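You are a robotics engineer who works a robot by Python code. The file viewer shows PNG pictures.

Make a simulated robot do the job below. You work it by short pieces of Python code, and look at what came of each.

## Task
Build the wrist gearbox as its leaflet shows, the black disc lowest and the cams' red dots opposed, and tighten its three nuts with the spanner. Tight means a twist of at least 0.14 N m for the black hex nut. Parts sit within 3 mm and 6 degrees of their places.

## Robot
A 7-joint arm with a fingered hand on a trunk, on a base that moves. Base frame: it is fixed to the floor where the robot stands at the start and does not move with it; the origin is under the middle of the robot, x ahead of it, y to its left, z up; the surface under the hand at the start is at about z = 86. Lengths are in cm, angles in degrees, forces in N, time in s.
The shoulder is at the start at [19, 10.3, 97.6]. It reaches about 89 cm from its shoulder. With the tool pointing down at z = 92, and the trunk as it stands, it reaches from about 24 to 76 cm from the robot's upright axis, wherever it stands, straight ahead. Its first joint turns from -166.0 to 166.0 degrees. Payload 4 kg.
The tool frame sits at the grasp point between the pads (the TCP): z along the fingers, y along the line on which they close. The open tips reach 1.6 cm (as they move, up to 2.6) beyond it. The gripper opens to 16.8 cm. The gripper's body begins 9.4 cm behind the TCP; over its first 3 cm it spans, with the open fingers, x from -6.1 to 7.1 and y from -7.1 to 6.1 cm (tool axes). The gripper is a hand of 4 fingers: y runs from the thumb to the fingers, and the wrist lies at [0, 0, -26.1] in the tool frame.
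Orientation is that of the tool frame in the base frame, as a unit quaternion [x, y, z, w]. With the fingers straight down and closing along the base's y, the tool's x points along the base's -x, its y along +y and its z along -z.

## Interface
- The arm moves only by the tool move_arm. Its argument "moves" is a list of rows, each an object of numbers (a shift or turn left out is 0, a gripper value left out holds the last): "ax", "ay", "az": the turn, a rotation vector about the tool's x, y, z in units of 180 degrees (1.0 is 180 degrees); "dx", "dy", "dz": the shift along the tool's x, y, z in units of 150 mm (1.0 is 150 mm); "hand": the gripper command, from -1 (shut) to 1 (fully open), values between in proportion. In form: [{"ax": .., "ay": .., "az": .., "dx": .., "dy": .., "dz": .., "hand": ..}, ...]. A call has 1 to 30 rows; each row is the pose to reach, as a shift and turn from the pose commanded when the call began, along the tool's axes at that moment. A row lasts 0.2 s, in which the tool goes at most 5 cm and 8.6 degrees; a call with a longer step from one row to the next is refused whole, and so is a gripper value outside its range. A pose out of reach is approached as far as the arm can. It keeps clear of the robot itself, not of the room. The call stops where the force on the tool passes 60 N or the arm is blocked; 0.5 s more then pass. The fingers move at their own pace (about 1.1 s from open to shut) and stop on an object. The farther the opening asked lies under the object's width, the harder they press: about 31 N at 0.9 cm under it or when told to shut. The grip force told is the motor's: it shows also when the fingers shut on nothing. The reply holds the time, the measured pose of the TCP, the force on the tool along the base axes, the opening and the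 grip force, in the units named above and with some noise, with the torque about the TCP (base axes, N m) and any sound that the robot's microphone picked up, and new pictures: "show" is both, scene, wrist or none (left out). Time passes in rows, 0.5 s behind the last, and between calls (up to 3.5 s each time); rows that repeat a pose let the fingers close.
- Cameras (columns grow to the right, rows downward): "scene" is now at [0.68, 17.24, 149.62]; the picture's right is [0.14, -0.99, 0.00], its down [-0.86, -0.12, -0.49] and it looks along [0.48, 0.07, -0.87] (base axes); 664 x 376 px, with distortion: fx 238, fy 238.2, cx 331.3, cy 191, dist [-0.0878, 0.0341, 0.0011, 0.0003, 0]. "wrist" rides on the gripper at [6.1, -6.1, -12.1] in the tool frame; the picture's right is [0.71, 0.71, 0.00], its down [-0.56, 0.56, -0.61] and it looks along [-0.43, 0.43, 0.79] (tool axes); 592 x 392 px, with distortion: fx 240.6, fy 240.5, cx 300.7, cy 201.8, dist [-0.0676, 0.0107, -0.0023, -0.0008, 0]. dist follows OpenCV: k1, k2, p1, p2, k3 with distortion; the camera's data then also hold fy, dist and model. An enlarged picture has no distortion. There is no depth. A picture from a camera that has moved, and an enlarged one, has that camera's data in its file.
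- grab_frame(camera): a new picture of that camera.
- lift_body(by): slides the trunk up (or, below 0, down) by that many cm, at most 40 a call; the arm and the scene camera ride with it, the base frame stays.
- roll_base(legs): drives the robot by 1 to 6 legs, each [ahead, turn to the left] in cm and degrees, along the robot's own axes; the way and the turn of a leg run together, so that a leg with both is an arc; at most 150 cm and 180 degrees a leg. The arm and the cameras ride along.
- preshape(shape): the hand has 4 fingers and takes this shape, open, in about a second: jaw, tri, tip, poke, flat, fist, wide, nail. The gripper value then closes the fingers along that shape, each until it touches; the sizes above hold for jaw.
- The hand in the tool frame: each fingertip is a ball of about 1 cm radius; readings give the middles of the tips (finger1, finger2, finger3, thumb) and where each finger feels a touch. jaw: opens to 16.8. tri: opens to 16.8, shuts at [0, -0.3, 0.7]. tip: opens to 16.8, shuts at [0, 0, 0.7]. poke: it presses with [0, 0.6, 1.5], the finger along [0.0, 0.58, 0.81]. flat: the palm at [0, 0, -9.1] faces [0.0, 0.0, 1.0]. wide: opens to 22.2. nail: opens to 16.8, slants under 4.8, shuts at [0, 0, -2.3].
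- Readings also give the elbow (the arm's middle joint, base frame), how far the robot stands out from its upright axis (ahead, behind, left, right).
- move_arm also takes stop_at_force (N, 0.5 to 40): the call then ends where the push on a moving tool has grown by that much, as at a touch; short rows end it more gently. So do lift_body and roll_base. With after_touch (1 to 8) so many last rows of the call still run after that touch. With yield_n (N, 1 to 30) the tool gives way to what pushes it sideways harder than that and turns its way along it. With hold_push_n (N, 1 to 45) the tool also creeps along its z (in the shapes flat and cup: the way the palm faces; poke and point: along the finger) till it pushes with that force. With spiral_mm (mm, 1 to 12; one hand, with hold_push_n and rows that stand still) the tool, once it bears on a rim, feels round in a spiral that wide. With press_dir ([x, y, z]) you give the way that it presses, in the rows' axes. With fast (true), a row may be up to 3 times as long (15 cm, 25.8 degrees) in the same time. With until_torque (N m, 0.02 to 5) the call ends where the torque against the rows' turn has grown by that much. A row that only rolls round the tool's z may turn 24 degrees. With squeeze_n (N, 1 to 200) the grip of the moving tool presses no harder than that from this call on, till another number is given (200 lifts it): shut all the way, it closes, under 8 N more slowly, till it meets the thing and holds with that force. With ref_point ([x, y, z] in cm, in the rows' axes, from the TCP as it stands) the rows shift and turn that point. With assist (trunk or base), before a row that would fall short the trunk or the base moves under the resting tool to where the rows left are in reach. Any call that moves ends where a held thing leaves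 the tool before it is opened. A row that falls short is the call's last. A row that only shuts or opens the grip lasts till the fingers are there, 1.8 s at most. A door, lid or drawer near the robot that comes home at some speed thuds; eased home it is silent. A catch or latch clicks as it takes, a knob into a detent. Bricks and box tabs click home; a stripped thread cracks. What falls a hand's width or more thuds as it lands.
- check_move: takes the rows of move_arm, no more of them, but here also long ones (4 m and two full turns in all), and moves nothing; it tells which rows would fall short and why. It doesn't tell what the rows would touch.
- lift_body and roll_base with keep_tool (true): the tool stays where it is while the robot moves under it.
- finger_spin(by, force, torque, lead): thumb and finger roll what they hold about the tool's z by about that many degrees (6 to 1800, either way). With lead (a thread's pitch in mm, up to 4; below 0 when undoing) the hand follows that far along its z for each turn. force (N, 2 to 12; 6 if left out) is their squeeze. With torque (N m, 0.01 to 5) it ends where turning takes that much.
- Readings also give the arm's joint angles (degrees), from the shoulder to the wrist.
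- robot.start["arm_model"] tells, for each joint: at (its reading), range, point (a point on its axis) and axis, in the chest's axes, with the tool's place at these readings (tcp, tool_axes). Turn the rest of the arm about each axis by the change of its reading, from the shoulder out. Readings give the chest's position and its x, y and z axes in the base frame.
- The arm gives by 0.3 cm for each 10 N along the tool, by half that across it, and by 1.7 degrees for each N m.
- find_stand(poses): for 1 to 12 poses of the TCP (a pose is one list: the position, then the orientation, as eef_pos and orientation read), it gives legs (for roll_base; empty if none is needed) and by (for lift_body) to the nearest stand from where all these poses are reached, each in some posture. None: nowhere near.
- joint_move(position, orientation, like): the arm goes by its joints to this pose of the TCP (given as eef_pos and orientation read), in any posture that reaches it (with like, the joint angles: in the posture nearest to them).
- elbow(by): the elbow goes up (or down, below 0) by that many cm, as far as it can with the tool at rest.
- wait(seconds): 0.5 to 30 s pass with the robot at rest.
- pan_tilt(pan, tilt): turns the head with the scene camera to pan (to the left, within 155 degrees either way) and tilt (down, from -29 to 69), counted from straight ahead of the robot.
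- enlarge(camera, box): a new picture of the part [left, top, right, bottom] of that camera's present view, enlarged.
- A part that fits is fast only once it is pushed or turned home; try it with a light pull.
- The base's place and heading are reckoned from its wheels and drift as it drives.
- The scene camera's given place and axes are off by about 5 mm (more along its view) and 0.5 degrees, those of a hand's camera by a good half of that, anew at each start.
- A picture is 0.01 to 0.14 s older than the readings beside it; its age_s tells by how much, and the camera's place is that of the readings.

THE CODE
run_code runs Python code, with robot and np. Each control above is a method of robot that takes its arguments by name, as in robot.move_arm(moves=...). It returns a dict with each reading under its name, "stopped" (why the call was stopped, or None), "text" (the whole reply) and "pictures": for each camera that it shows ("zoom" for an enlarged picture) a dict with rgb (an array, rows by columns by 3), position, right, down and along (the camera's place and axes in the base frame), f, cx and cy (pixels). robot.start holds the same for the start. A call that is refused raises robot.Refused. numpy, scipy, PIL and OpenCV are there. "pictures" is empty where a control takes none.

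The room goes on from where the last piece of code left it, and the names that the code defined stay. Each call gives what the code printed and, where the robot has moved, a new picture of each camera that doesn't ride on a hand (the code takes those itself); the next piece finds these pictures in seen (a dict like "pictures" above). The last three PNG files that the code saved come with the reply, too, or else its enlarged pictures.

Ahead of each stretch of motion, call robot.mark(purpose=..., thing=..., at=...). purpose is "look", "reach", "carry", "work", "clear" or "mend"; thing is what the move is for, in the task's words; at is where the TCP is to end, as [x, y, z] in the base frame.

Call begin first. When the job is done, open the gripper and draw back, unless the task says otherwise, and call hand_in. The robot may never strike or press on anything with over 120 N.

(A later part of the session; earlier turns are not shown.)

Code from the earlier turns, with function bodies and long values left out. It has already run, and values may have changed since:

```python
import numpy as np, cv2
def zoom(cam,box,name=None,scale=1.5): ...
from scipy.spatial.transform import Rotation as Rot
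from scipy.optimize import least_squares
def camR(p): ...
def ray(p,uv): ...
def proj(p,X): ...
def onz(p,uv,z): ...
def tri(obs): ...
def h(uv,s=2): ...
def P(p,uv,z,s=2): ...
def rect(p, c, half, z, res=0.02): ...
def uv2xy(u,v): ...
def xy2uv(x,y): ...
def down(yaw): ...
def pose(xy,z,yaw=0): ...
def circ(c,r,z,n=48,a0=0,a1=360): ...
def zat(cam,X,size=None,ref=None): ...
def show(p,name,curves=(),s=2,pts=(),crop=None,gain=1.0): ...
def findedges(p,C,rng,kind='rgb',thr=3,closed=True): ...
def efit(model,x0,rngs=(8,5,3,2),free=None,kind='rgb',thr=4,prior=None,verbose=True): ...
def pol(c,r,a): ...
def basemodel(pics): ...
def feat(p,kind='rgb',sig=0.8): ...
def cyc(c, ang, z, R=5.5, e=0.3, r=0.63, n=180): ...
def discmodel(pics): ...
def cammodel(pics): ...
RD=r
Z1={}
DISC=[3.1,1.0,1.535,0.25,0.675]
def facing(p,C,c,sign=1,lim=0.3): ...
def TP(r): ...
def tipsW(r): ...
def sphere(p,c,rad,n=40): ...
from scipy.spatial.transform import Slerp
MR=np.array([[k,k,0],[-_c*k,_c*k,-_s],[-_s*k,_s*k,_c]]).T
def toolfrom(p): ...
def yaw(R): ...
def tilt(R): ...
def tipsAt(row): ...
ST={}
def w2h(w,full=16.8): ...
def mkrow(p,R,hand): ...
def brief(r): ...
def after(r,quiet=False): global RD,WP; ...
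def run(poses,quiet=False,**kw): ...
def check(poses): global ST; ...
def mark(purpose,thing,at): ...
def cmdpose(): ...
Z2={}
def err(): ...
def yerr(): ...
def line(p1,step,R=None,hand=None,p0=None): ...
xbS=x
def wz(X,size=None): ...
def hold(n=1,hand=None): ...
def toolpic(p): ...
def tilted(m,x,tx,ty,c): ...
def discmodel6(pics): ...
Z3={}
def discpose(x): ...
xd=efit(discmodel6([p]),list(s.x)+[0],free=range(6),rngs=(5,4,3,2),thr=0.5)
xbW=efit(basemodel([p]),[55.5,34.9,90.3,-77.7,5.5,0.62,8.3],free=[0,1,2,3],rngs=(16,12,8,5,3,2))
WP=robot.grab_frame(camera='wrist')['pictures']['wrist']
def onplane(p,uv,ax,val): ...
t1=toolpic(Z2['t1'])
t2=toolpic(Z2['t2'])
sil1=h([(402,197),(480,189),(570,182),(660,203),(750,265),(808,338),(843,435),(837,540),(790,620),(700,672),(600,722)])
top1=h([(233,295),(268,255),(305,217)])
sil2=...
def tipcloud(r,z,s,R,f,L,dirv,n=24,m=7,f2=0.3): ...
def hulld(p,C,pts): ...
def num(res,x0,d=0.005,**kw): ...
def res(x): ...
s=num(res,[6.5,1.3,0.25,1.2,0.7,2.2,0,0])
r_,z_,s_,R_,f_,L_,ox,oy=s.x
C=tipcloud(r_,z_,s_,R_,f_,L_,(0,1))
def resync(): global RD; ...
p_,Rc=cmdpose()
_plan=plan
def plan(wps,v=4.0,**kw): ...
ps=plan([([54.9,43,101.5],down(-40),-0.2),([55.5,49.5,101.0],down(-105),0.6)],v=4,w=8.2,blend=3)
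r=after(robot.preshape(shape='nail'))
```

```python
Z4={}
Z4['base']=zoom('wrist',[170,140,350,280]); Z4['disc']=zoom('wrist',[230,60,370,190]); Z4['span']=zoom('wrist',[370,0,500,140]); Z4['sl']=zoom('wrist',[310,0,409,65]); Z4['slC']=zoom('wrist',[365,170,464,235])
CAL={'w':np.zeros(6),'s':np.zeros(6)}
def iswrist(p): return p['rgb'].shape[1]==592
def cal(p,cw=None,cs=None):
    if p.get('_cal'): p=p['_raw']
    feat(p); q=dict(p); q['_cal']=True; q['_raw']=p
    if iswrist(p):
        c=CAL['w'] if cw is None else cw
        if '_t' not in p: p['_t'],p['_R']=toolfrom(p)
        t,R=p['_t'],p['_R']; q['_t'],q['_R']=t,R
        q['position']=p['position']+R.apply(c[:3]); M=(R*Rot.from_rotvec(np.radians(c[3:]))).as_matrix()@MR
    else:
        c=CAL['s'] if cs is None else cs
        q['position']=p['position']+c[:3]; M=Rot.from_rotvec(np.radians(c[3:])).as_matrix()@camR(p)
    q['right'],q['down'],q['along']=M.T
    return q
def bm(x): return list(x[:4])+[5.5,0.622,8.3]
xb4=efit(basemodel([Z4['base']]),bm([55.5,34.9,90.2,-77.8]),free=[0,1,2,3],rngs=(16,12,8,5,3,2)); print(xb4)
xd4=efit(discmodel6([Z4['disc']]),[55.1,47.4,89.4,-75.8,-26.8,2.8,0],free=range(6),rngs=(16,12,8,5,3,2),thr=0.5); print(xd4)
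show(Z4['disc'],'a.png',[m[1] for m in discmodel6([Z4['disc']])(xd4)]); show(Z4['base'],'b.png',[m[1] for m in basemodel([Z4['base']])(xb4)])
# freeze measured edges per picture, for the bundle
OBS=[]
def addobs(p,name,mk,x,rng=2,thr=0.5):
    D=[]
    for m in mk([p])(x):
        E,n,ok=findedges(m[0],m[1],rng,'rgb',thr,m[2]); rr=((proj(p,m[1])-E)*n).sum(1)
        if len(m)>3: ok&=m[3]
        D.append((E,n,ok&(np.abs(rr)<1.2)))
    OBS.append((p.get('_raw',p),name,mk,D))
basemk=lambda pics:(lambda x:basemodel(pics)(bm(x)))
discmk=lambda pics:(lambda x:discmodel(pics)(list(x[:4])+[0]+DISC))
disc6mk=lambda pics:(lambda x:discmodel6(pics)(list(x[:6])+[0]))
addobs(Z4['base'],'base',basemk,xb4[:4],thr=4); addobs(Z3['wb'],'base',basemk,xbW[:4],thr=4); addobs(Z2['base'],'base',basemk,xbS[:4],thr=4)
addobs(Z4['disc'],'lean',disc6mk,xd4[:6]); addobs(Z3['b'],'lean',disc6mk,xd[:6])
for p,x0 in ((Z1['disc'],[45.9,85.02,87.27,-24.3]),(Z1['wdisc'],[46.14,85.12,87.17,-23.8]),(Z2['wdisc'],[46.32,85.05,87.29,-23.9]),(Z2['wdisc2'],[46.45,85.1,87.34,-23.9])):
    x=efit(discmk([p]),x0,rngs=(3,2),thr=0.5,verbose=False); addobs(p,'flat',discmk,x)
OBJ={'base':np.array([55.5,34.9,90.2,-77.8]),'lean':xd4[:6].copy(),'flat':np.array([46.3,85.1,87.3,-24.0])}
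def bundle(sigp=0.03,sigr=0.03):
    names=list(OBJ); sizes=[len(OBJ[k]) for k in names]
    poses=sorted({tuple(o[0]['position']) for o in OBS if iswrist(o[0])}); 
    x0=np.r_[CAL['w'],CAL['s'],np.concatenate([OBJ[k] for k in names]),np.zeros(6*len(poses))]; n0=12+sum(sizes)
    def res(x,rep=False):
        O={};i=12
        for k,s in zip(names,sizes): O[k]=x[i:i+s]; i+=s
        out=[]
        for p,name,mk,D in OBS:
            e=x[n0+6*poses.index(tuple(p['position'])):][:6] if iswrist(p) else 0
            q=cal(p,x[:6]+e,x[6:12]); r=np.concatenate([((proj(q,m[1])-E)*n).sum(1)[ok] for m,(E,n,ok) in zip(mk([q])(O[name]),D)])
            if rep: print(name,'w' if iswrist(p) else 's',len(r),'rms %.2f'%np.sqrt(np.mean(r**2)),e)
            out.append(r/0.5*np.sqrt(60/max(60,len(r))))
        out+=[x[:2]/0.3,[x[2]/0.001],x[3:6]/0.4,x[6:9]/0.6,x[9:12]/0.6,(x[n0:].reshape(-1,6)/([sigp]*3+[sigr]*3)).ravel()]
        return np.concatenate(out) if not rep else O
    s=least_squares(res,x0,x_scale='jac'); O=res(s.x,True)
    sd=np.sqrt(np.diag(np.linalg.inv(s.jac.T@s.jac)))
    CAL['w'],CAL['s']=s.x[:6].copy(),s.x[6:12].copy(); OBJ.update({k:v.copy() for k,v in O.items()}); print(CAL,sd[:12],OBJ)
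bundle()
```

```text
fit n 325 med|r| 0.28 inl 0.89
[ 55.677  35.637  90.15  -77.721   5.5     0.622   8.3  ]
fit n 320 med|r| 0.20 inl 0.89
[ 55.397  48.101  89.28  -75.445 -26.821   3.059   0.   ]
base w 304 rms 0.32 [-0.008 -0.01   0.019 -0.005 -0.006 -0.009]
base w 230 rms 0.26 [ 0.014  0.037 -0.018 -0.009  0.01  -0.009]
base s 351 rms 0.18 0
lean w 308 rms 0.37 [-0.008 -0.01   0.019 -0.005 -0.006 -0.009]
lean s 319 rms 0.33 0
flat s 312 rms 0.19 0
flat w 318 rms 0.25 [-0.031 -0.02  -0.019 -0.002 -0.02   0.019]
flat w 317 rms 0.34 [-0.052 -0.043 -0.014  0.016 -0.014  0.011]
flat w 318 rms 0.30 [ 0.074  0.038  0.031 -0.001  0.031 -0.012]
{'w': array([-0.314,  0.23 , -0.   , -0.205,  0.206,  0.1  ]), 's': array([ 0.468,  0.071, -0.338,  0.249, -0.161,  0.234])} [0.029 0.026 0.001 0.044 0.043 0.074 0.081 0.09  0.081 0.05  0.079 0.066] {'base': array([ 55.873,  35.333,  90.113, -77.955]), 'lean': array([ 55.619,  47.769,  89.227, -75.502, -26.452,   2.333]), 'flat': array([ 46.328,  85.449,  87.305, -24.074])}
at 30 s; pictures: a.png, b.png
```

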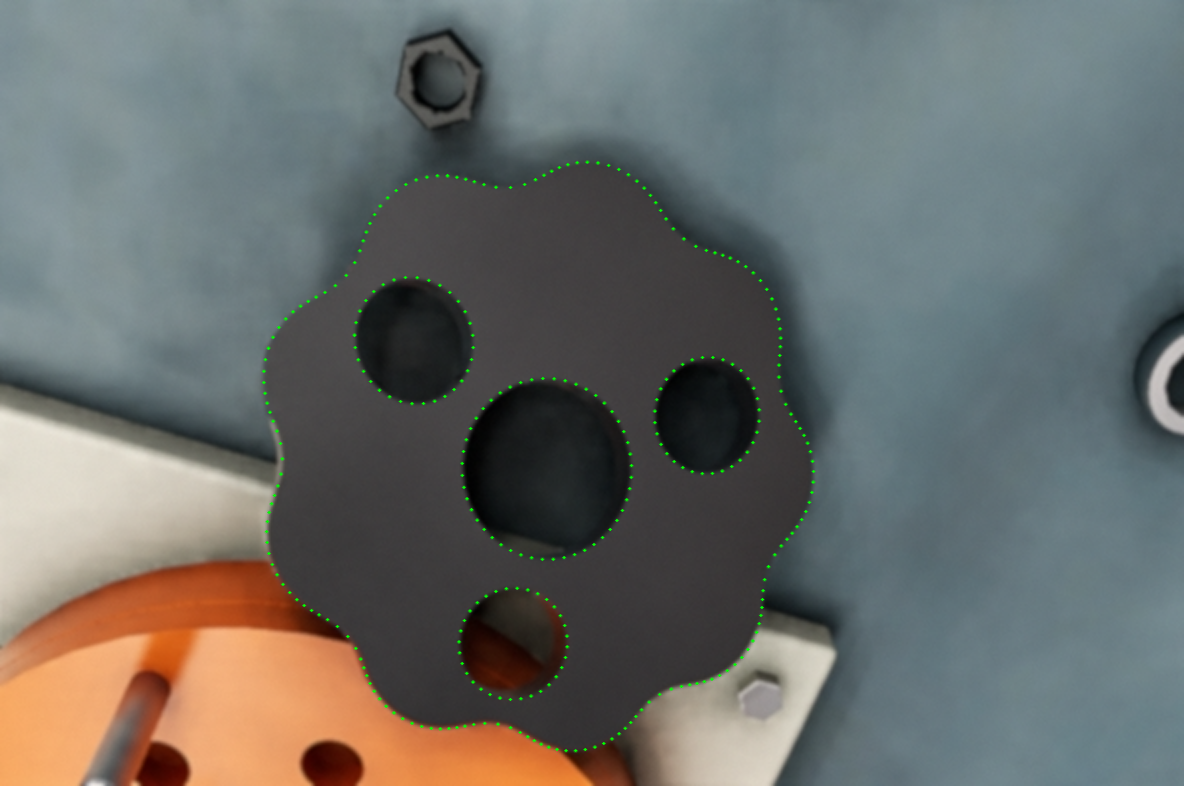

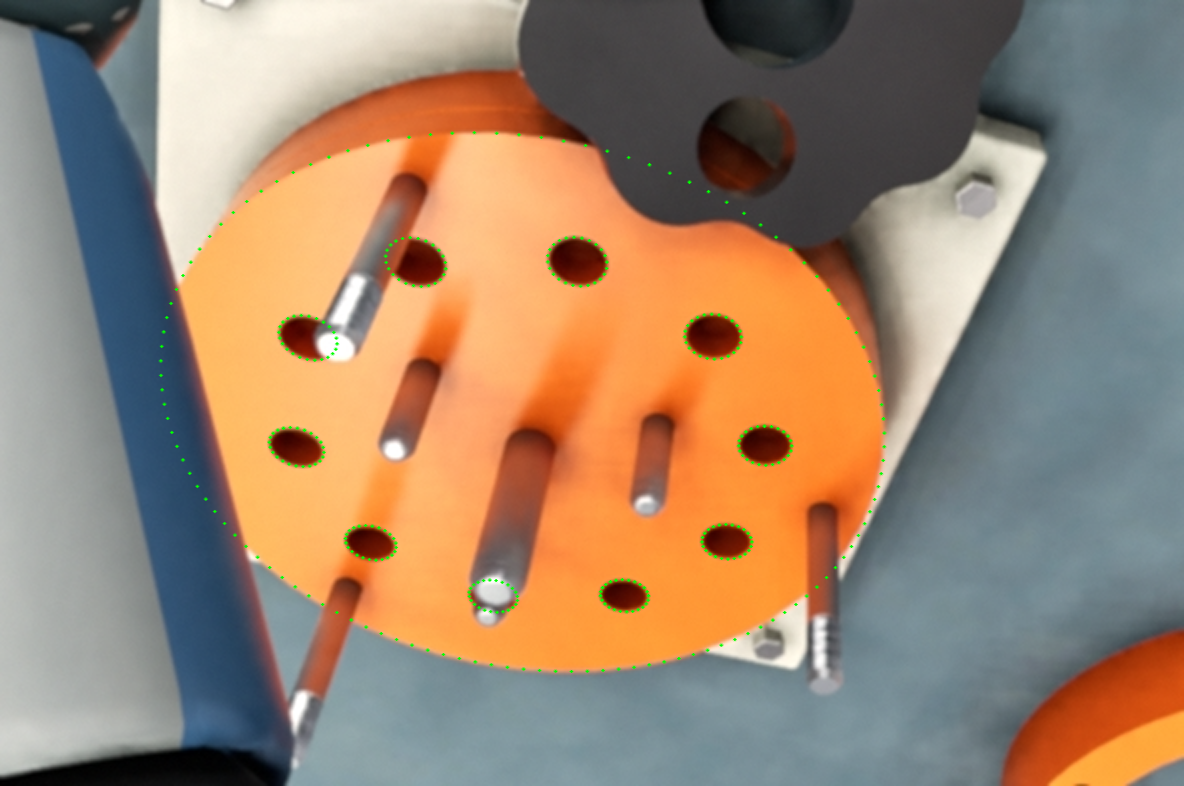

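```python
SC={'base':1.0,'disc':1.0}
def scl(ms,c,s): c=np.array(c[:3],float); return [(m[0],(m[1]-c)*s+c)+tuple(m[2:]) for m in ms]
def bundle(sigp=0.04,sigr=0.03,dz=0.25,scales=True):
    names=list(OBJ); sizes=[len(OBJ[k]) for k in names]
    poses=sorted({tuple(o[0]['position']) for o in OBS if iswrist(o[0])}); 
    x0=np.r_[CAL['w'],CAL['s'],1,1,np.concatenate([OBJ[k] for k in names]),np.zeros(6*len(poses))]; n0=14+sum(sizes)
    def res(x,rep=False):
        O={};i=14
        for k,s in zip(names,sizes): O[k]=x[i:i+s]; i+=s
        out=[]
        for p,name,mk,D in OBS:
            e=x[n0+6*poses.index(tuple(p['position'])):][:6] if iswrist(p) else 0
            q=cal(p,x[:6]+e,x[6:12]); ms=scl(mk([q])(O[name]),O[name],x[12] if mk is basemk else x[13] if mk in(discmk,disc6mk) else 1)
            r=np.concatenate([((proj(q,m[1])-E)*n).sum(1)[ok] for m,(E,n,ok) in zip(ms,D)])
            if rep: print(name,'w' if iswrist(p) else 's',len(r),'rms %.2f'%np.sqrt(np.mean(r**2)),e)
            out.append(r/0.4*np.sqrt(60/max(60,len(r))))
        out+=[x[:2]/0.3,[(x[2]-dz)/0.001],x[3:6]/0.4,x[6:9]/0.6,x[9:12]/0.6,(x[12:14]-1)/(0.02 if scales else 1e-5),(x[n0:].reshape(-1,6)/([sigp]*3+[sigr]*3)).ravel()]
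        return np.concatenate(out) if not rep else O
    s=least_squares(res,x0,x_scale='jac'); O=res(s.x,True)
    sd=np.sqrt(np.diag(np.linalg.inv(s.jac.T@s.jac)))
    CAL['w'],CAL['s']=s.x[:6].copy(),s.x[6:12].copy(); OBJ.update({k:v.copy() for k,v in O.items()}); print(CAL,'scales',s.x[12:14],'\nsd',sd[:14],'\n',OBJ)
bundle()
xd=OBJ['lean']; Rd=discpose(xd); C=Rd.apply(cyc((0,0),xd[3],-1.0,5.5,.25,.675))+xd[:3]; print('lowest',C[C[:,2].argmin()])
# heights of posts, shaft, studs
c=OBJ['base']; A=[cal(Z4['base']),cal(Z3['wb']),cal(Z2['base'])]
for nm,uv in (('shaft',[(494,593),(491,525),(727,251)]),('postNL',[(395,449),(648,420),(649,357)]),('postR',[(487,613),(357,392),(815,303)]),('studL',[(336,345),(891,576),(505,310)]),('studR',[None,(171,47),(988,383)]),('studF',[(825,683),None,(727,34)]),('boltFL',[(975,196),None,(364,126)])):
    X,e=tri([(a,h(u)) for a,u in zip(A,uv) if u]); d=X[:2]-c[:2]; print(nm,X,'r %.2f ang %.1f h %.2f'%(np.hypot(*d),np.degrees(np.arctan2(d[1],d[0]))-c[3],X[2]-c[2]),np.round(e,3))
```

```text
base w 304 rms 0.30 [-0.007 -0.003 -0.013 -0.005 -0.003 -0.003]
base w 230 rms 0.25 [ 0.03   0.048 -0.008 -0.002  0.012 -0.01 ]
base s 351 rms 0.18 0
lean w 308 rms 0.36 [-0.007 -0.003 -0.013 -0.005 -0.003 -0.003]
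lean s 319 rms 0.24 0
flat s 312 rms 0.19 0
flat w 318 rms 0.25 [-0.036 -0.054 -0.056 -0.007 -0.021  0.015]
flat w 317 rms 0.34 [-0.066 -0.035  0.004  0.011 -0.009  0.008]
flat w 318 rms 0.30 [ 0.073  0.048  0.071  0.003  0.023 -0.009]
{'w': array([-0.351,  0.218,  0.25 , -0.191,  0.277,  0.087]), 's': array([ 0.476, -0.065, -0.579,  0.308, -0.139,  0.304])} scales [0.999 1.003] 
sd [0.033 0.03  0.001 0.04  0.039 0.083 0.086 0.089 0.078 0.046 0.067 0.079 0.001 0.001] 
 {'base': array([ 55.863,  35.324,  89.86 , -77.938]), 'lean': array([ 55.62 ,  47.75 ,  88.948, -75.506, -26.486,   2.507]), 'flat': array([ 46.344,  85.492,  86.965, -24.068])}
lowest [54.805 51.739 85.88 ]
shaft [55.871 35.319 94.31 ] r 0.01 ang 45.3 h 4.45 [0.038 0.037 0.068]
postNL [52.952 36.256 92.445] r 3.06 ang 240.2 h 2.58 [0.032 0.028 0.036]
postR [56.53 32.3  92.44] r 3.10 ang 0.4 h 2.58 [0.069 0.043 0.061]
studL [51.053 40.666 94.963] r 7.19 ang 209.9 h 5.10 [0.034 0.026 0.045]
studR [53.725 28.435 94.888] r 7.21 ang -29.3 h 5.03 [0.048 0.048]
studF [62.916 36.853 94.982] r 7.22 ang 90.2 h 5.12 [0.014 0.014]
boltFL [62.118 45.097 87.48 ] r 11.60 ang 135.3 h -2.38 [0.02 0.02]
at 30 s; pictures: none, as the robot has not moved
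```

```python
import io,contextlib
with contextlib.redirect_stdout(io.StringIO()): bundle(dz=0.1)
print(CAL,OBJ); ZT=86.11
def B(r,a,c=None): b=OBJ['base']; return pol(b[:2] if c is None else c,r,b[3]+a)
ZB=OBJ['base'][2]
slB=P(cal(Z4['sl']),(0,0),89) 
cw=cal(WP); 
slB=onz(cw,h((709,53)),88.9)[0]; nutB=P(cal(Z4['disc']),(439,80),86.75); slC=onz(cw,h((835,412)),88.9)[0]; print(slB,nutB,slC)
def handpts(t,R,opening,shape='nail'):
    rt=opening/2+1.45; kn=np.interp(opening,[0,4.8,9.8,12.4,16.8],[5.0,6.6,7.9,8.25,8.0]); kz=np.interp(opening,[0,4.8,9.8,12.4],[-3.8,-4.2,-4.9,-5.2])
    out=[]
    for d in ((0,1),(0,-1),(1,0),(-1,0)):
        ch=[(rt,0.47),(kn,kz),(4.2,-9.8)] if (d[0]==0 or shape=='jaw') else [(12.55,-1.55),(9.0,-6.3),(4.2,-9.8)]
        for (r0,z0),(r1,z1) in zip(ch[:-1],ch[1:]):
            for f in np.linspace(0,1,9): rr=r0+f*(r1-r0); out.append([d[0]*rr,d[1]*rr,z0+f*(z1-z0)])
    return t+R.apply(out)
def dcyl(X,c,r,ztop):
    a=np.hypot(X[:,0]-c[0],X[:,1]-c[1])-r; b=X[:,2]-ztop; return np.where((a>0)&(b>0),np.hypot(a,b),np.maximum(a,b))
def obstacles():
    O={'table':((0,0),1e3,ZT),'base':(B(0,0),8.3,ZB),'shaft':(B(0,0),0.6,ZB+4.45)}
    for k in range(3): O['post%d'%k]=(B(3.1,120*k),0.4,ZB+2.6); O['stud%d'%k]=(B(7.2,90+120*k),0.4,ZB+5.1)
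    for k in range(4): O['bolt%d'%k]=(B(11.6,45+90*k),0.5,ZB-2.35); O['plate%d'%k]=(B(11.6,45+90*k),1.8,ZB-2.8)
    O.update(EXTRA); return O
EXTRA={'slB':(slB,0.7,88.9),'nutB':(nutB,0.75,86.8)}
def clear(t,R,opening,shape='nail',n=4):
    X=handpts(t,R,opening,shape); d={k:float(dcyl(X,*o).min()-1.2) for k,o in obstacles().items()}
    return [(k,round(v,2)) for k,v in sorted(d.items(),key=lambda kv:kv[1])[:n]]
xd=OBJ['lean']; Rd=discpose(xd); nd=Rd.apply([0,0,1])
def leangrasp(phi,gam,depth):
    y=Rd.apply([np.cos(np.radians(xd[3]+phi)),np.sin(np.radians(xd[3]+phi)),0]); z=-nd; x=np.cross(y,z)
    R=Rot.from_matrix(np.c_[x,y,z])*Rot.from_rotvec(np.radians([0,gam,0]))
    cen=xd[:3]-nd*depth+y*0.2
    return cen-R.apply([0,0,0.47]),R
for phi in (55,60,65):
    for gam in (8,10,12,14):
        for sg in (1,-1):
            t,R=leangrasp(phi,sg*gam,0.4)
            if np.linalg.norm(tilt(R))<25: print(phi,sg*gam,t,tilt(R),clear(t,R,11.0))
```

```text
{'w': array([-0.35 ,  0.218,  0.1  , -0.191,  0.277,  0.088]), 's': array([ 0.475, -0.065, -0.432,  0.308, -0.141,  0.304])} {'base': array([ 55.863,  35.324,  90.01 , -77.938]), 'lean': array([ 55.62 ,  47.75 ,  89.098, -75.506, -26.486,   2.506]), 'flat': array([ 46.344,  85.491,  87.115, -24.068])}
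[55.393 58.729 88.9  ] [51.266 51.869 86.75 ] [74.375 47.614 88.9  ]
55 8 [55.788 47.66  89.208] [  0.323 -18.639] [('table', -0.45), ('stud1', 0.46), ('bolt1', 0.71), ('post2', 1.04)]
55 10 [55.782 47.646 89.213] [  1.009 -16.85 ] [('table', -0.01), ('stud1', 0.44), ('post2', 0.68), ('bolt1', 0.71)]
55 12 [55.777 47.631 89.217] [  1.694 -15.041] [('stud1', 0.34), ('post2', 0.35), ('table', 0.43), ('bolt1', 0.71)]
55 14 [55.771 47.616 89.221] [  2.377 -13.214] [('post2', 0.08), ('stud1', 0.34), ('table', 0.64), ('bolt1', 0.71)]
60 8 [55.799 47.674 89.201] [ -0.34 -18.44] [('table', -0.56), ('bolt1', 0.47), ('post2', 0.78), ('plate1', 0.89)]
60 10 [55.794 47.658 89.206] [  0.182 -16.602] [('table', -0.12), ('post2', 0.38), ('bolt1', 0.47), ('plate1', 0.89)]
60 12 [55.79  47.643 89.21 ] [  0.704 -14.744] [('post2', -0.02), ('table', 0.32), ('bolt1', 0.47), ('plate1', 0.89)]
60 14 [55.786 47.628 89.214] [  1.225 -12.868] [('post2', -0.43), ('bolt1', 0.47), ('table', 0.76), ('plate1', 0.89)]
65 8 [55.808 47.688 89.194] [ -1.018 -18.293] [('table', -0.63), ('bolt1', 0.41), ('slB', 0.6), ('plate1', 0.61)]
65 10 [55.805 47.672 89.199] [ -0.665 -16.419] [('table', -0.19), ('bolt1', 0.41), ('post2', 0.46), ('slB', 0.61)]
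65 12 [55.802 47.657 89.203] [ -0.31  -14.524] [('post2', 0.07), ('table', 0.25), ('bolt1', 0.41), ('shaft', 0.61)]
65 14 [55.799 47.641 89.207] [  0.045 -12.612] [('post2', -0.31), ('bolt1', 0.41), ('shaft', 0.57), ('plate1', 0.61)]
at 30 s; pictures: none, as the robot has not moved
```

```python
tG,RG=leangrasp(57,11.6,0.5); print(tG,yaw(RG),tilt(RG),clear(tG,RG,10.8))
ps=plan([(tG+[0,0.3,6.0],RG,w2h(11.5)),(tG+[0,0,1.5],RG,w2h(10.9))],v=3,blend=1.5)
for q in ps: print(q[0],clear(q[0],q[1],(q[2]+1)*8.4,n=2))
r=run(ps); print(r['fingertips'])
show(WP,'a.png');
```

```text
[55.779 47.594 89.124] -107.15964329396972 [  1.177 -15.281] [('post2', 0.1), ('table', 0.2), ('bolt1', 0.51), ('stud1', 0.63)]
[ 55.539  49.276 100.182] [('stud1', 6.56), ('shaft', 7.28)]
[55.628 48.763 98.304] [('stud1', 5.86), ('shaft', 6.49)]
[55.74  48.113 95.862] [('stud1', 4.91), ('shaft', 5.5)]
[55.779 47.773 93.312] [('stud1', 3.35), ('slB', 3.4)]
[55.779 47.646 91.401] [('stud1', 2.04), ('post2', 2.26)]
[55.779 47.594 90.624] [('post2', 1.5), ('stud1', 1.55)]
t 31.6 stop: None | tcp [55.793 47.682 90.668] yaw -107.27 tilt [  1.076 -15.261] err [0.014 0.088 0.044] trunk [-53.9, 5.1]
    {'ft_force': [0.2, 0.2, -0.2], 'ft_torque': [0.01, 0.02, 0.01], 'grip_width': 10.51, 'finger_force': 0.1, 'joint angles': [-38.1, 33.2, 2.8, 128.4, 23.9, 50.7, 19.5], "joints allow a turn about the tool's z of": [160.0, -210.0]}
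[[12.36, 0.01, -1.15], [0.02, 6.1, 0.67], [-12.38, 0.0, -1.14], [-0.02, -6.22, 0.7]]
at 32 s; pictures: scene, a.png
```

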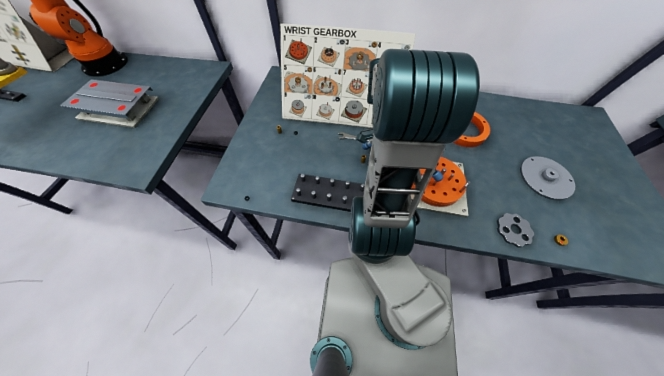

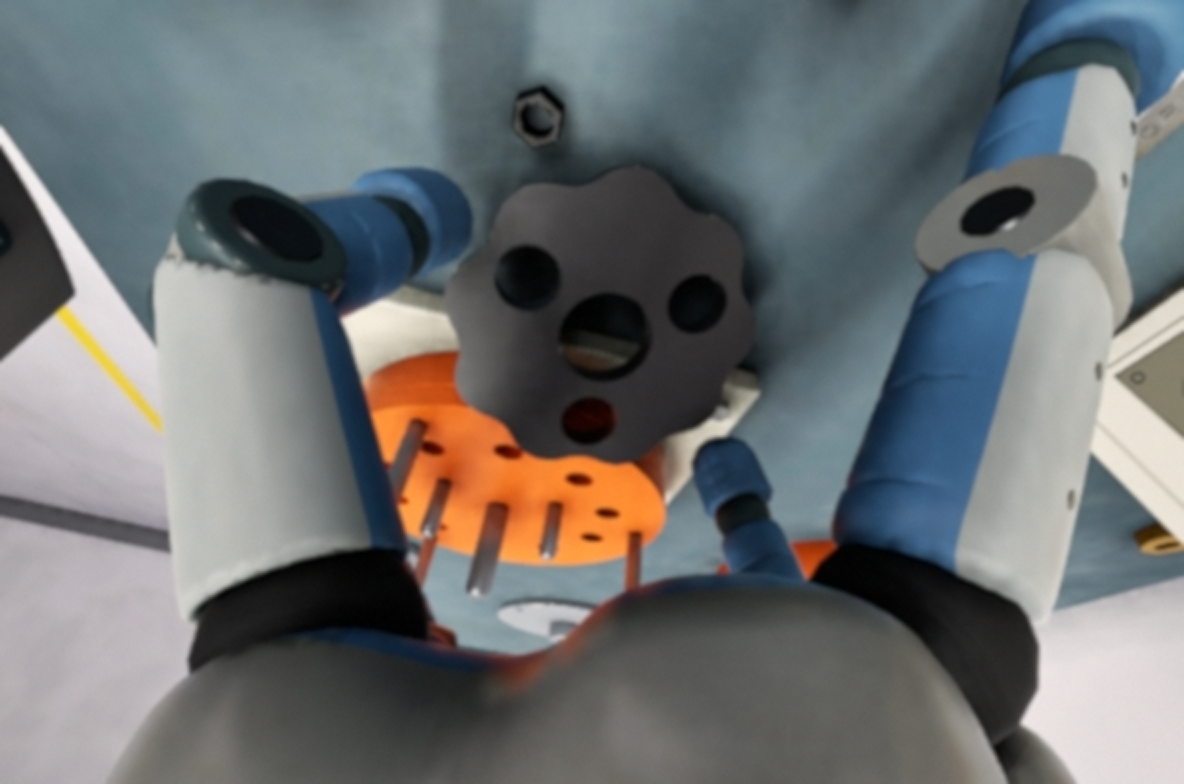

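```python
def wz(X,size=None): return cal(zat('wrist',X,size,ref=cal(WP)))
p=wz(OBJ['lean'][:3],size=260)
x=efit(discmodel6([p]),list(OBJ['lean'])+[0],free=range(6),rngs=(8,5,3,2),thr=0.5); print(x,OBJ['lean']); addobs(p,'lean',disc6mk,x[:6])
tgt=tG+(x[:3]-OBJ['lean'][:3])-err()
r=run(line(tgt,0.15),stop_at_force=3); print(r['fingertips'])
```

```text
fit n 314 med|r| 0.17 inl 0.89
[ 55.718  47.744  89.184 -75.381 -26.578   2.483   0.   ] [ 55.62   47.75   89.098 -75.506 -26.486   2.506]
t 34.1 stop: None | tcp [55.875 47.491 89.038] yaw -107.44 tilt [  1.052 -15.201] err [ 0.013 -0.009 -0.128] trunk [-53.9, 5.1]
    {'ft_force': [0.1, 0.0, 0.5], 'ft_torque': [0.01, -0.01, -0.01], 'grip_width': 10.88, 'finger_force': 0.1, 'joint angles': [-37.7, 33.4, 4.8, 129.4, 22.5, 47.8, 20.8], "joints allow a turn about the tool's z of": [160.0, -210.0]}
[[12.41, 0.04, -1.24], [-0.03, 6.43, 0.7], [-12.41, -0.06, -1.29], [-0.03, -6.39, 0.72]]
at 34 s; pictures: scene, 161_zoom.png
```

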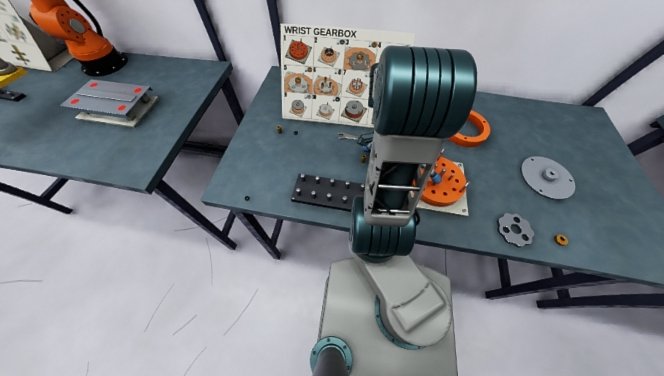

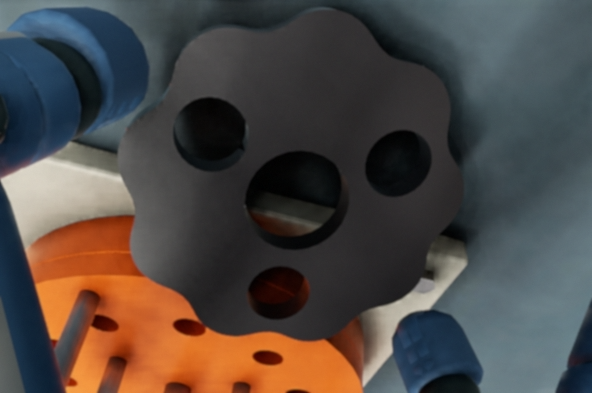

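```python
def intool(x,R6=None):
    t,R=ST['M']; c=R.inv().apply(x[:3]-t); Rd=discpose(x); n=R.inv().apply(Rd.apply([0,0,-1])); a=R.inv().apply(Rd.apply([np.cos(np.radians(x[3])),np.sin(np.radians(x[3])),0]))
    return c,np.degrees(n[:2]),np.degrees(np.arctan2(a[1],a[0]))
r=run(hold(5,-1.0),squeeze_n=20); print(r['fingertips'])
p=wz(x[:3],size=260); x=efit(discmodel6([p]),x,free=range(6),rngs=(8,5,3,2),thr=0.5); print(x,intool(x)); show(WP,'a.png');
```

```text
t 36.4 stop: None | tcp [55.942 47.794 89.152] yaw -107.36 tilt [  1.437 -14.663] err [ 0.08   0.294 -0.014] trunk [-53.9, 5.1]
    {'ft_force': [-0.5, 1.4, -0.1], 'mean force': [-0.81, 0.52, 0.24], 'ft_torque': [0.45, -0.12, 0.08], 'grip_width': 9.03, 'finger_force': 20.3, 'touch': [[11.2, -0.12, 0.58], [0.02, 4.85, 0.76], None, [0.1, -4.9, 0.59]], 'joint angles': [-37.8, 33.7, 4.3, 129.8, 21.7, 47.3, 21.1], "joints allow a turn about the tool's z of": [160.0, -210.0]}
[[11.03, -0.02, -0.14], [0.01, 5.36, 0.7], [-10.5, -0.01, 0.11], [0.01, -5.54, 0.66]]
fit n 303 med|r| 0.18 inl 0.87
[ 55.818  48.091  89.072 -75.8   -25.82    2.092   0.   ] (array([ 0.253, -0.215, -0.002]), array([-11.449,   0.165]), np.float64(146.60438730212394))
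at 36 s; pictures: scene, a.png
```

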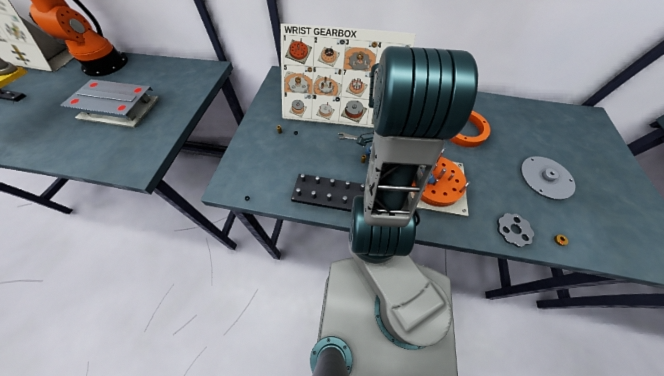

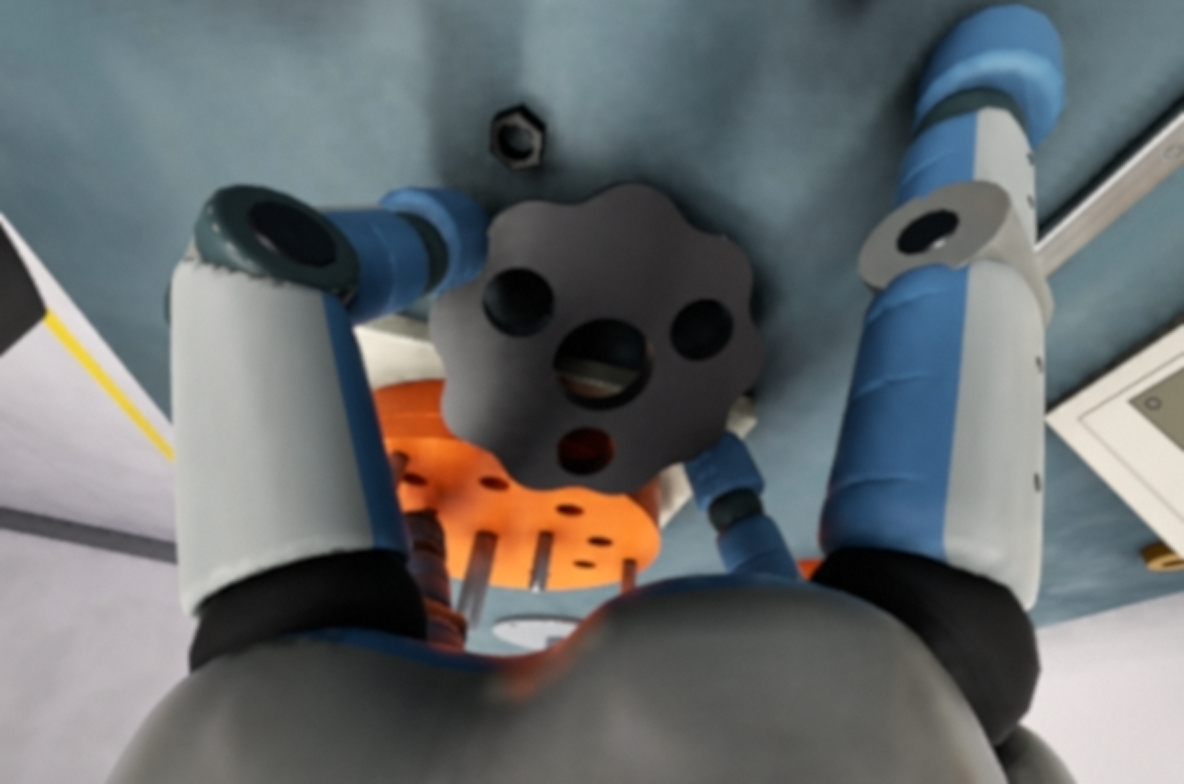

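```python
def fitheld(x,ref=None,size=260,rngs=(8,5,3,2),name=None,ph=0):
    t,R=ST['M']; p=wz(x[:3],size=size); x=list(x[:6])+[ph]
    x=efit(discmodel6([p]),x,free=range(6),rngs=rngs,thr=0.5)
    if name: show(p,name,[m[1] for m in discmodel6([p])(x)])
    return x
def carryx(x,M0,M1):
    "predict the held disc's pose after the tool went from M0 to M1"
    D=M1[1]*M0[1].inv(); c=M1[0]+D.apply(x[:3]-M0[0]); Rf=D*discpose(x)*Rot.from_euler('z',x[3],degrees=True)
    n=Rf.apply([0,0,1]); ax=np.cross([0,0,1],n); ang=np.arcsin(np.linalg.norm(ax)); rv=ax/(np.linalg.norm(ax)+1e-12)*ang
    a=(Rot.from_rotvec(rv).inv()*Rf).as_euler('zyx',degrees=True)[0]
    return np.r_[c,a,np.degrees(rv[:2]),x[6:]]
M0=ST['M']; t0=RD['t']
r=run(plan([(ST['CP']+[0,0,2.0],None,None)],v=0.8,acc=0.4)); print(r['fingertips'])
x=fitheld(carryx(x,M0,ST['M']),name='a.png'); print(x,intool(x))
```

```text
t 37.6 stop: None | tcp [56.082 47.486 91.235] yaw -107.15 tilt [  1.264 -15.287] err [ 0.219 -0.014  0.07 ] trunk [-53.9, 5.1]
    {'ft_force': [-0.9, -0.2, -4.5], 'ft_torque': [0.02, -0.02, -0.02], 'grip_width': 9.03, 'finger_force': 20.1, 'touch': [None, [-0.04, 4.81, 0.7], None, [0.09, -4.89, 0.59]], 'joint angles': [-37.7, 32.7, 2.2, 127.7, 24.4, 51.6, 18.6], "joints allow a turn about the tool's z of": [160.0, -210.0]}
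[[11.03, -0.02, -0.14], [0.01, 5.36, 0.7], [-9.87, -0.02, 0.46], [0.01, -5.54, 0.66]]
fit n 305 med|r| 0.18 inl 0.90
[ 55.961  47.789  91.144 -75.654 -27.241   2.58    0.   ] (array([ 0.264, -0.213,  0.004]), array([-12.264,   0.09 ]), np.float64(146.49539820375682))
at 38 s; pictures: scene, a.png
```

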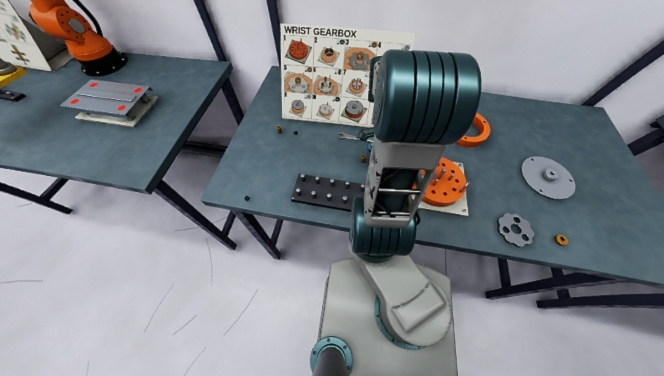

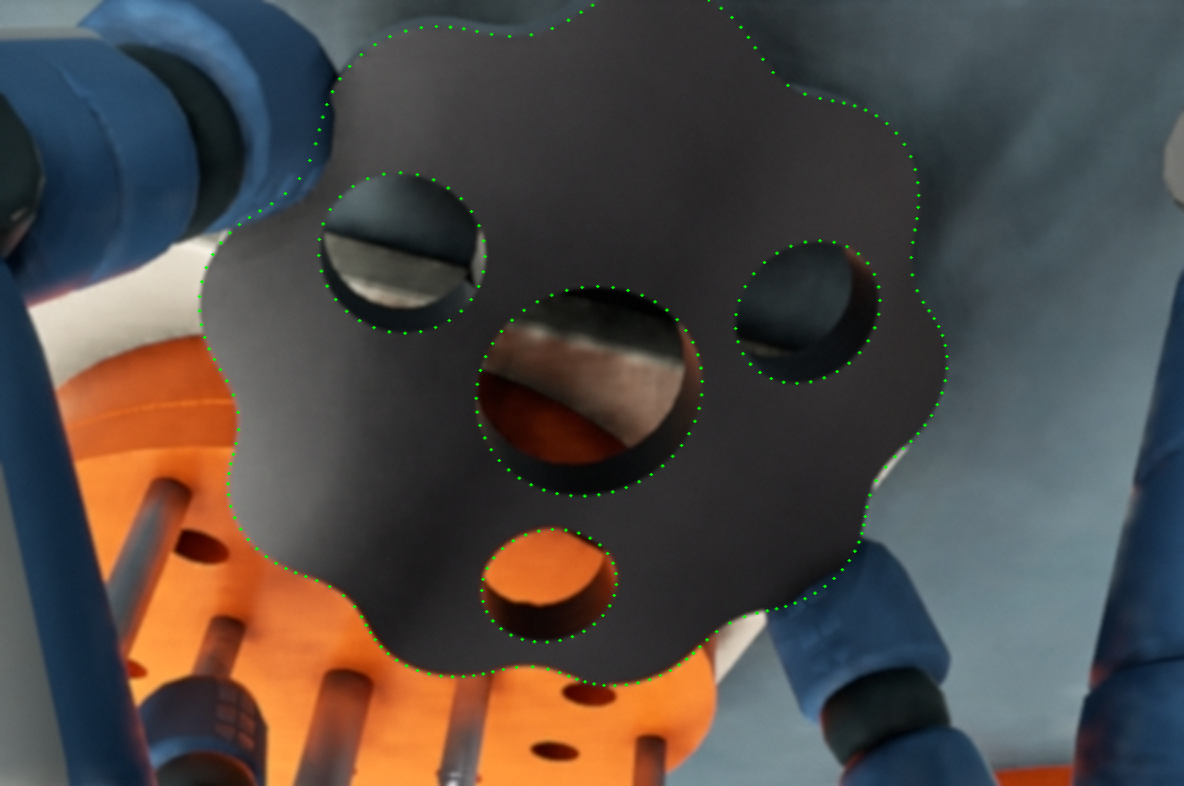

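```python
M0=ST['M']
r=run([(q[0],q[1],w2h(7.0)) for q in plan([(ST['CP']+[0,0,0.8],None,None)],v=0.3,acc=0.3)]); print(r['fingertips'])
x=fitheld(carryx(x,M0,ST['M']),name='a.png'); print(x,intool(x))
```

```text
t 38.6 stop: None | tcp [55.929 47.696 92.135] yaw -107.16 tilt [  1.253 -15.286] err [0.067 0.196 0.169] trunk [-53.9, 5.1]
    {'ft_force': [0.7, 0.0, -4.2], 'ft_torque': [0.01, -0.01, 0.01], 'grip_width': 9.03, 'finger_force': 20.4, 'touch': [None, [-0.02, 4.76, 0.72], None, [0.11, -4.82, 0.58]], 'joint angles': [-37.8, 32.4, 1.1, 127.0, 25.4, 53.3, 17.7], "joints allow a turn about the tool's z of": [160.0, -210.0]}
[[11.03, -0.02, -0.14], [0.01, 5.36, 0.7], [-9.87, -0.02, 0.46], [0.01, -5.54, 0.66]]
fit n 299 med|r| 0.18 inl 0.91
[ 55.807  48.001  92.044 -75.665 -27.306   2.59    0.   ] (array([ 0.265, -0.215,  0.003]), array([-12.325,   0.112]), np.float64(146.4987285712941))
at 39 s; pictures: scene, a.png
```

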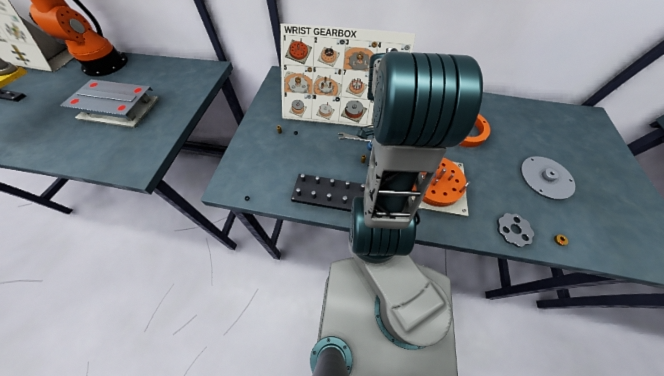

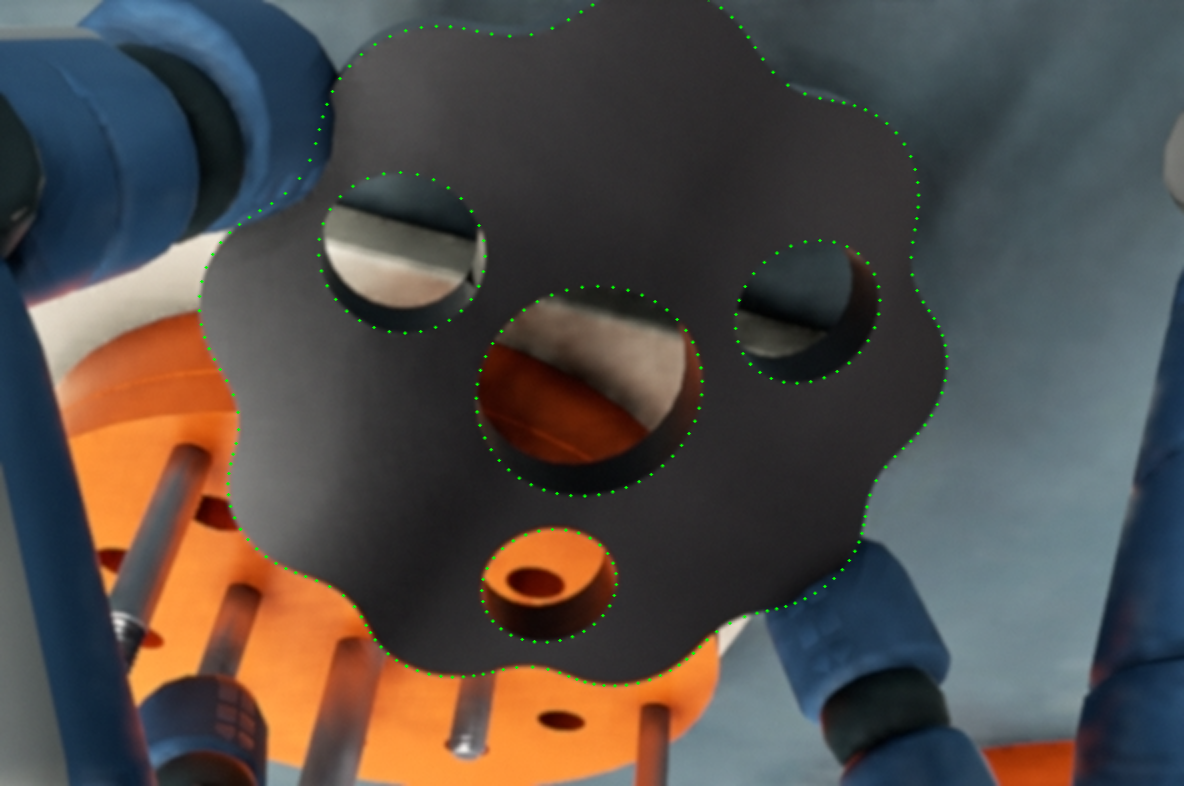

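```python
def discR(x): return discpose(x)*Rot.from_euler('z',x[3],degrees=True)
def tool_for(x,c,a,M=None):
    "tool pose that puts the held disc (now x) level at centre c with direction a"
    t,R=M or ST['M']; D=Rot.from_euler('z',a,degrees=True)*discR(x).inv()
    return np.array(c)+D.apply(t-x[:3]),D*R
def handpts(t,R,opening,shape='nail'):
    rt=opening/2+1.45; kn=np.interp(opening,[0,4.8,9.8,12.4,16.8],[5.0,6.6,7.9,8.25,8.0]); kz=np.interp(opening,[0,4.8,9.8,12.4],[-3.8,-4.2,-4.9,-5.2])
    out=[]
    for d in ((0,1),(0,-1),(1,0),(-1,0)):
        ch=[(rt,0.47),(kn,kz),(4.2,-9.8)] if (d[0]==0 or shape=='jaw') else SPARE[d[0]]+[(4.2,-9.8)]
        for (r0,z0),(r1,z1) in zip(ch[:-1],ch[1:]):
            for f in np.linspace(0,1,9): rr=r0+f*(r1-r0); out.append([d[0]*rr,d[1]*rr,z0+f*(z1-z0)])
    return t+R.apply(out)
SPARE={1:[(11.3,-0.45),(7.95,-5.0)],-1:[(10.2,0.15),(7.95,-5.0)]}
cT=B(0.25,0); a0=OBJ['base'][3]
tH,RH=tool_for(x,[cT[0],cT[1],ZB+6.3],a0); print(tH,yaw(RH),tilt(RH))
Rm=Slerp([0,1],Rot.concatenate([ST['CR'],RH]))
ps=plan([([55.9,48.0,97.5],Rm(0.35),None),([55.9,42.5,99.3],Rm(0.7),None),(tH+[0,0,2.0],RH,None),(tH,RH,None)],v=2.2,w=4.0,acc=0.5,blend=1.8)
rim=ST['M'][1].inv().apply(discR(x).apply(circ((0,0),5.1,-1.0))+x[:3]-ST['M'][0])
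for q in ps:
    X=q[0]+q[1].apply(rim); print(q[0],clear(q[0],q[1],9.2,n=1),min((round(float(dcyl(X,*o).min()),2),k) for k,o in obstacles().items()))
print('final',clear(tH-[0,0,4.6],RH,9.2))
check(ps)
```

```text
[56.023 34.761 96.256] -110.81012463790188 [ 4.277 11.56 ]
[55.867 47.552 92.543] [('stud1', 1.02)] (3.14, 'nutB')
[55.874 47.645 93.578] [('stud1', 1.3)] (3.19, 'stud1')
[55.884 47.786 95.131] [('stud1', 1.71)] (3.36, 'stud1')
[55.896 47.666 96.943] [('stud1', 2.55)] (3.87, 'stud1')
[55.9   46.274 98.065] [('shaft', 3.64)] (3.63, 'stud1')
[55.9   44.188 98.748] [('shaft', 3.6)] (3.34, 'stud1')
[55.911 42.093 99.125] [('stud1', 3.45)] (3.27, 'stud1')
[55.941 39.947 98.956] [('stud2', 1.9)] (2.85, 'stud1')
[55.975 37.789 98.664] [('stud2', 0.72)] (2.47, 'stud1')
[56.005 35.887 98.33 ] [('stud2', 0.93)] (2.48, 'stud1')
[56.02 34.95 97.63] [('stud2', 1.44)] (2.29, 'stud0')
[56.023 34.761 96.776] [('stud2', 1.43)] (1.65, 'stud2')
[56.023 34.761 96.256] [('stud2', 1.34)] (1.5, 'stud2')
final [('base', -0.03), ('stud2', 0.25), ('post2', 1.01), ('plate3', 1.19)]
13 rows: every row is in reach
at 39 s; pictures: scene
```

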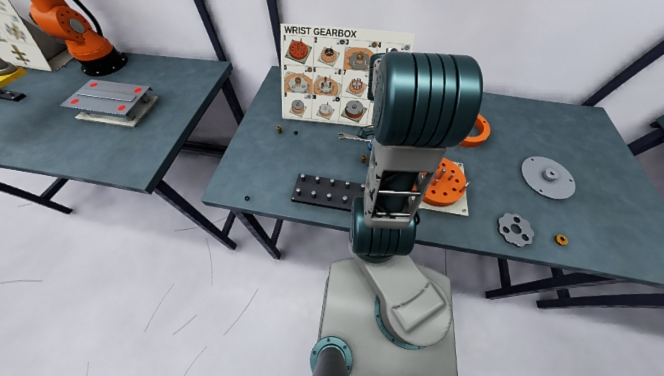

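```python
mark('carry','black disc',tH-[0,0,4.6])
ps=plan([([55.9,48.0,98.0],Rm(0.35),None),([55.9,42.5,100.3],Rm(0.7),None),(tH+[0,0,3.6],RH,None),(tH,RH,None)],v=2.0,w=3.5,acc=0.4,blend=1.8)
M0=ST['M']; r=run(ps); print(r['fingertips'])
x=fitheld(carryx(x,M0,ST['M']),name='a.png'); print(x,intool(x))
def fitbase(size=330,name=None,rngs=(6,4,3,2),X=None):
    p=wz(np.r_[B(0,0),ZB] if X is None else X,size=size); y=efit(basemk([p]),OBJ['base'],rngs=rngs)
    if name: show(p,name,[m[1] for m in basemk([p])(y)])
    fitbase.p=p
    return y
y=fitbase(name='b.png'); print(y)
```

```text
t 42.2 stop: None | tcp [56.232 34.779 96.338] yaw -111.00 tilt [ 4.425 11.533] err [0.208 0.018 0.082] trunk [-53.9, 5.1]
    {'ft_force': [-0.6, -0.2, -4.9], 'ft_torque': [-0.01, 0.02, 0.01], 'grip_width': 9.02, 'finger_force': 20.4, 'touch': [None, [0.16, 4.87, 0.72], None, [0.07, -4.96, 0.58]], 'joint angles': [-7.2, 58.2, -13.2, 131.6, -26.7, 62.4, 8.5], "joints allow a turn about the tool's z of": [160.0, -200.0]}
[[11.03, -0.02, -0.14], [0.01, 5.36, 0.7], [-9.87, -0.02, 0.46], [0.01, -5.54, 0.66]]
fit n 309 med|r| 0.14 inl 0.92
[ 56.15   35.134  96.355 -77.762  -0.944   0.242   0.   ] (array([ 0.299, -0.204,  0.049]), array([-13.296,   0.112]), np.float64(146.0287257306171))
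fit n 160 med|r| 0.15 inl 0.87
[ 56.009  35.128  90.061 -77.792]
at 42 s; pictures: scene, a.png, b.png
```

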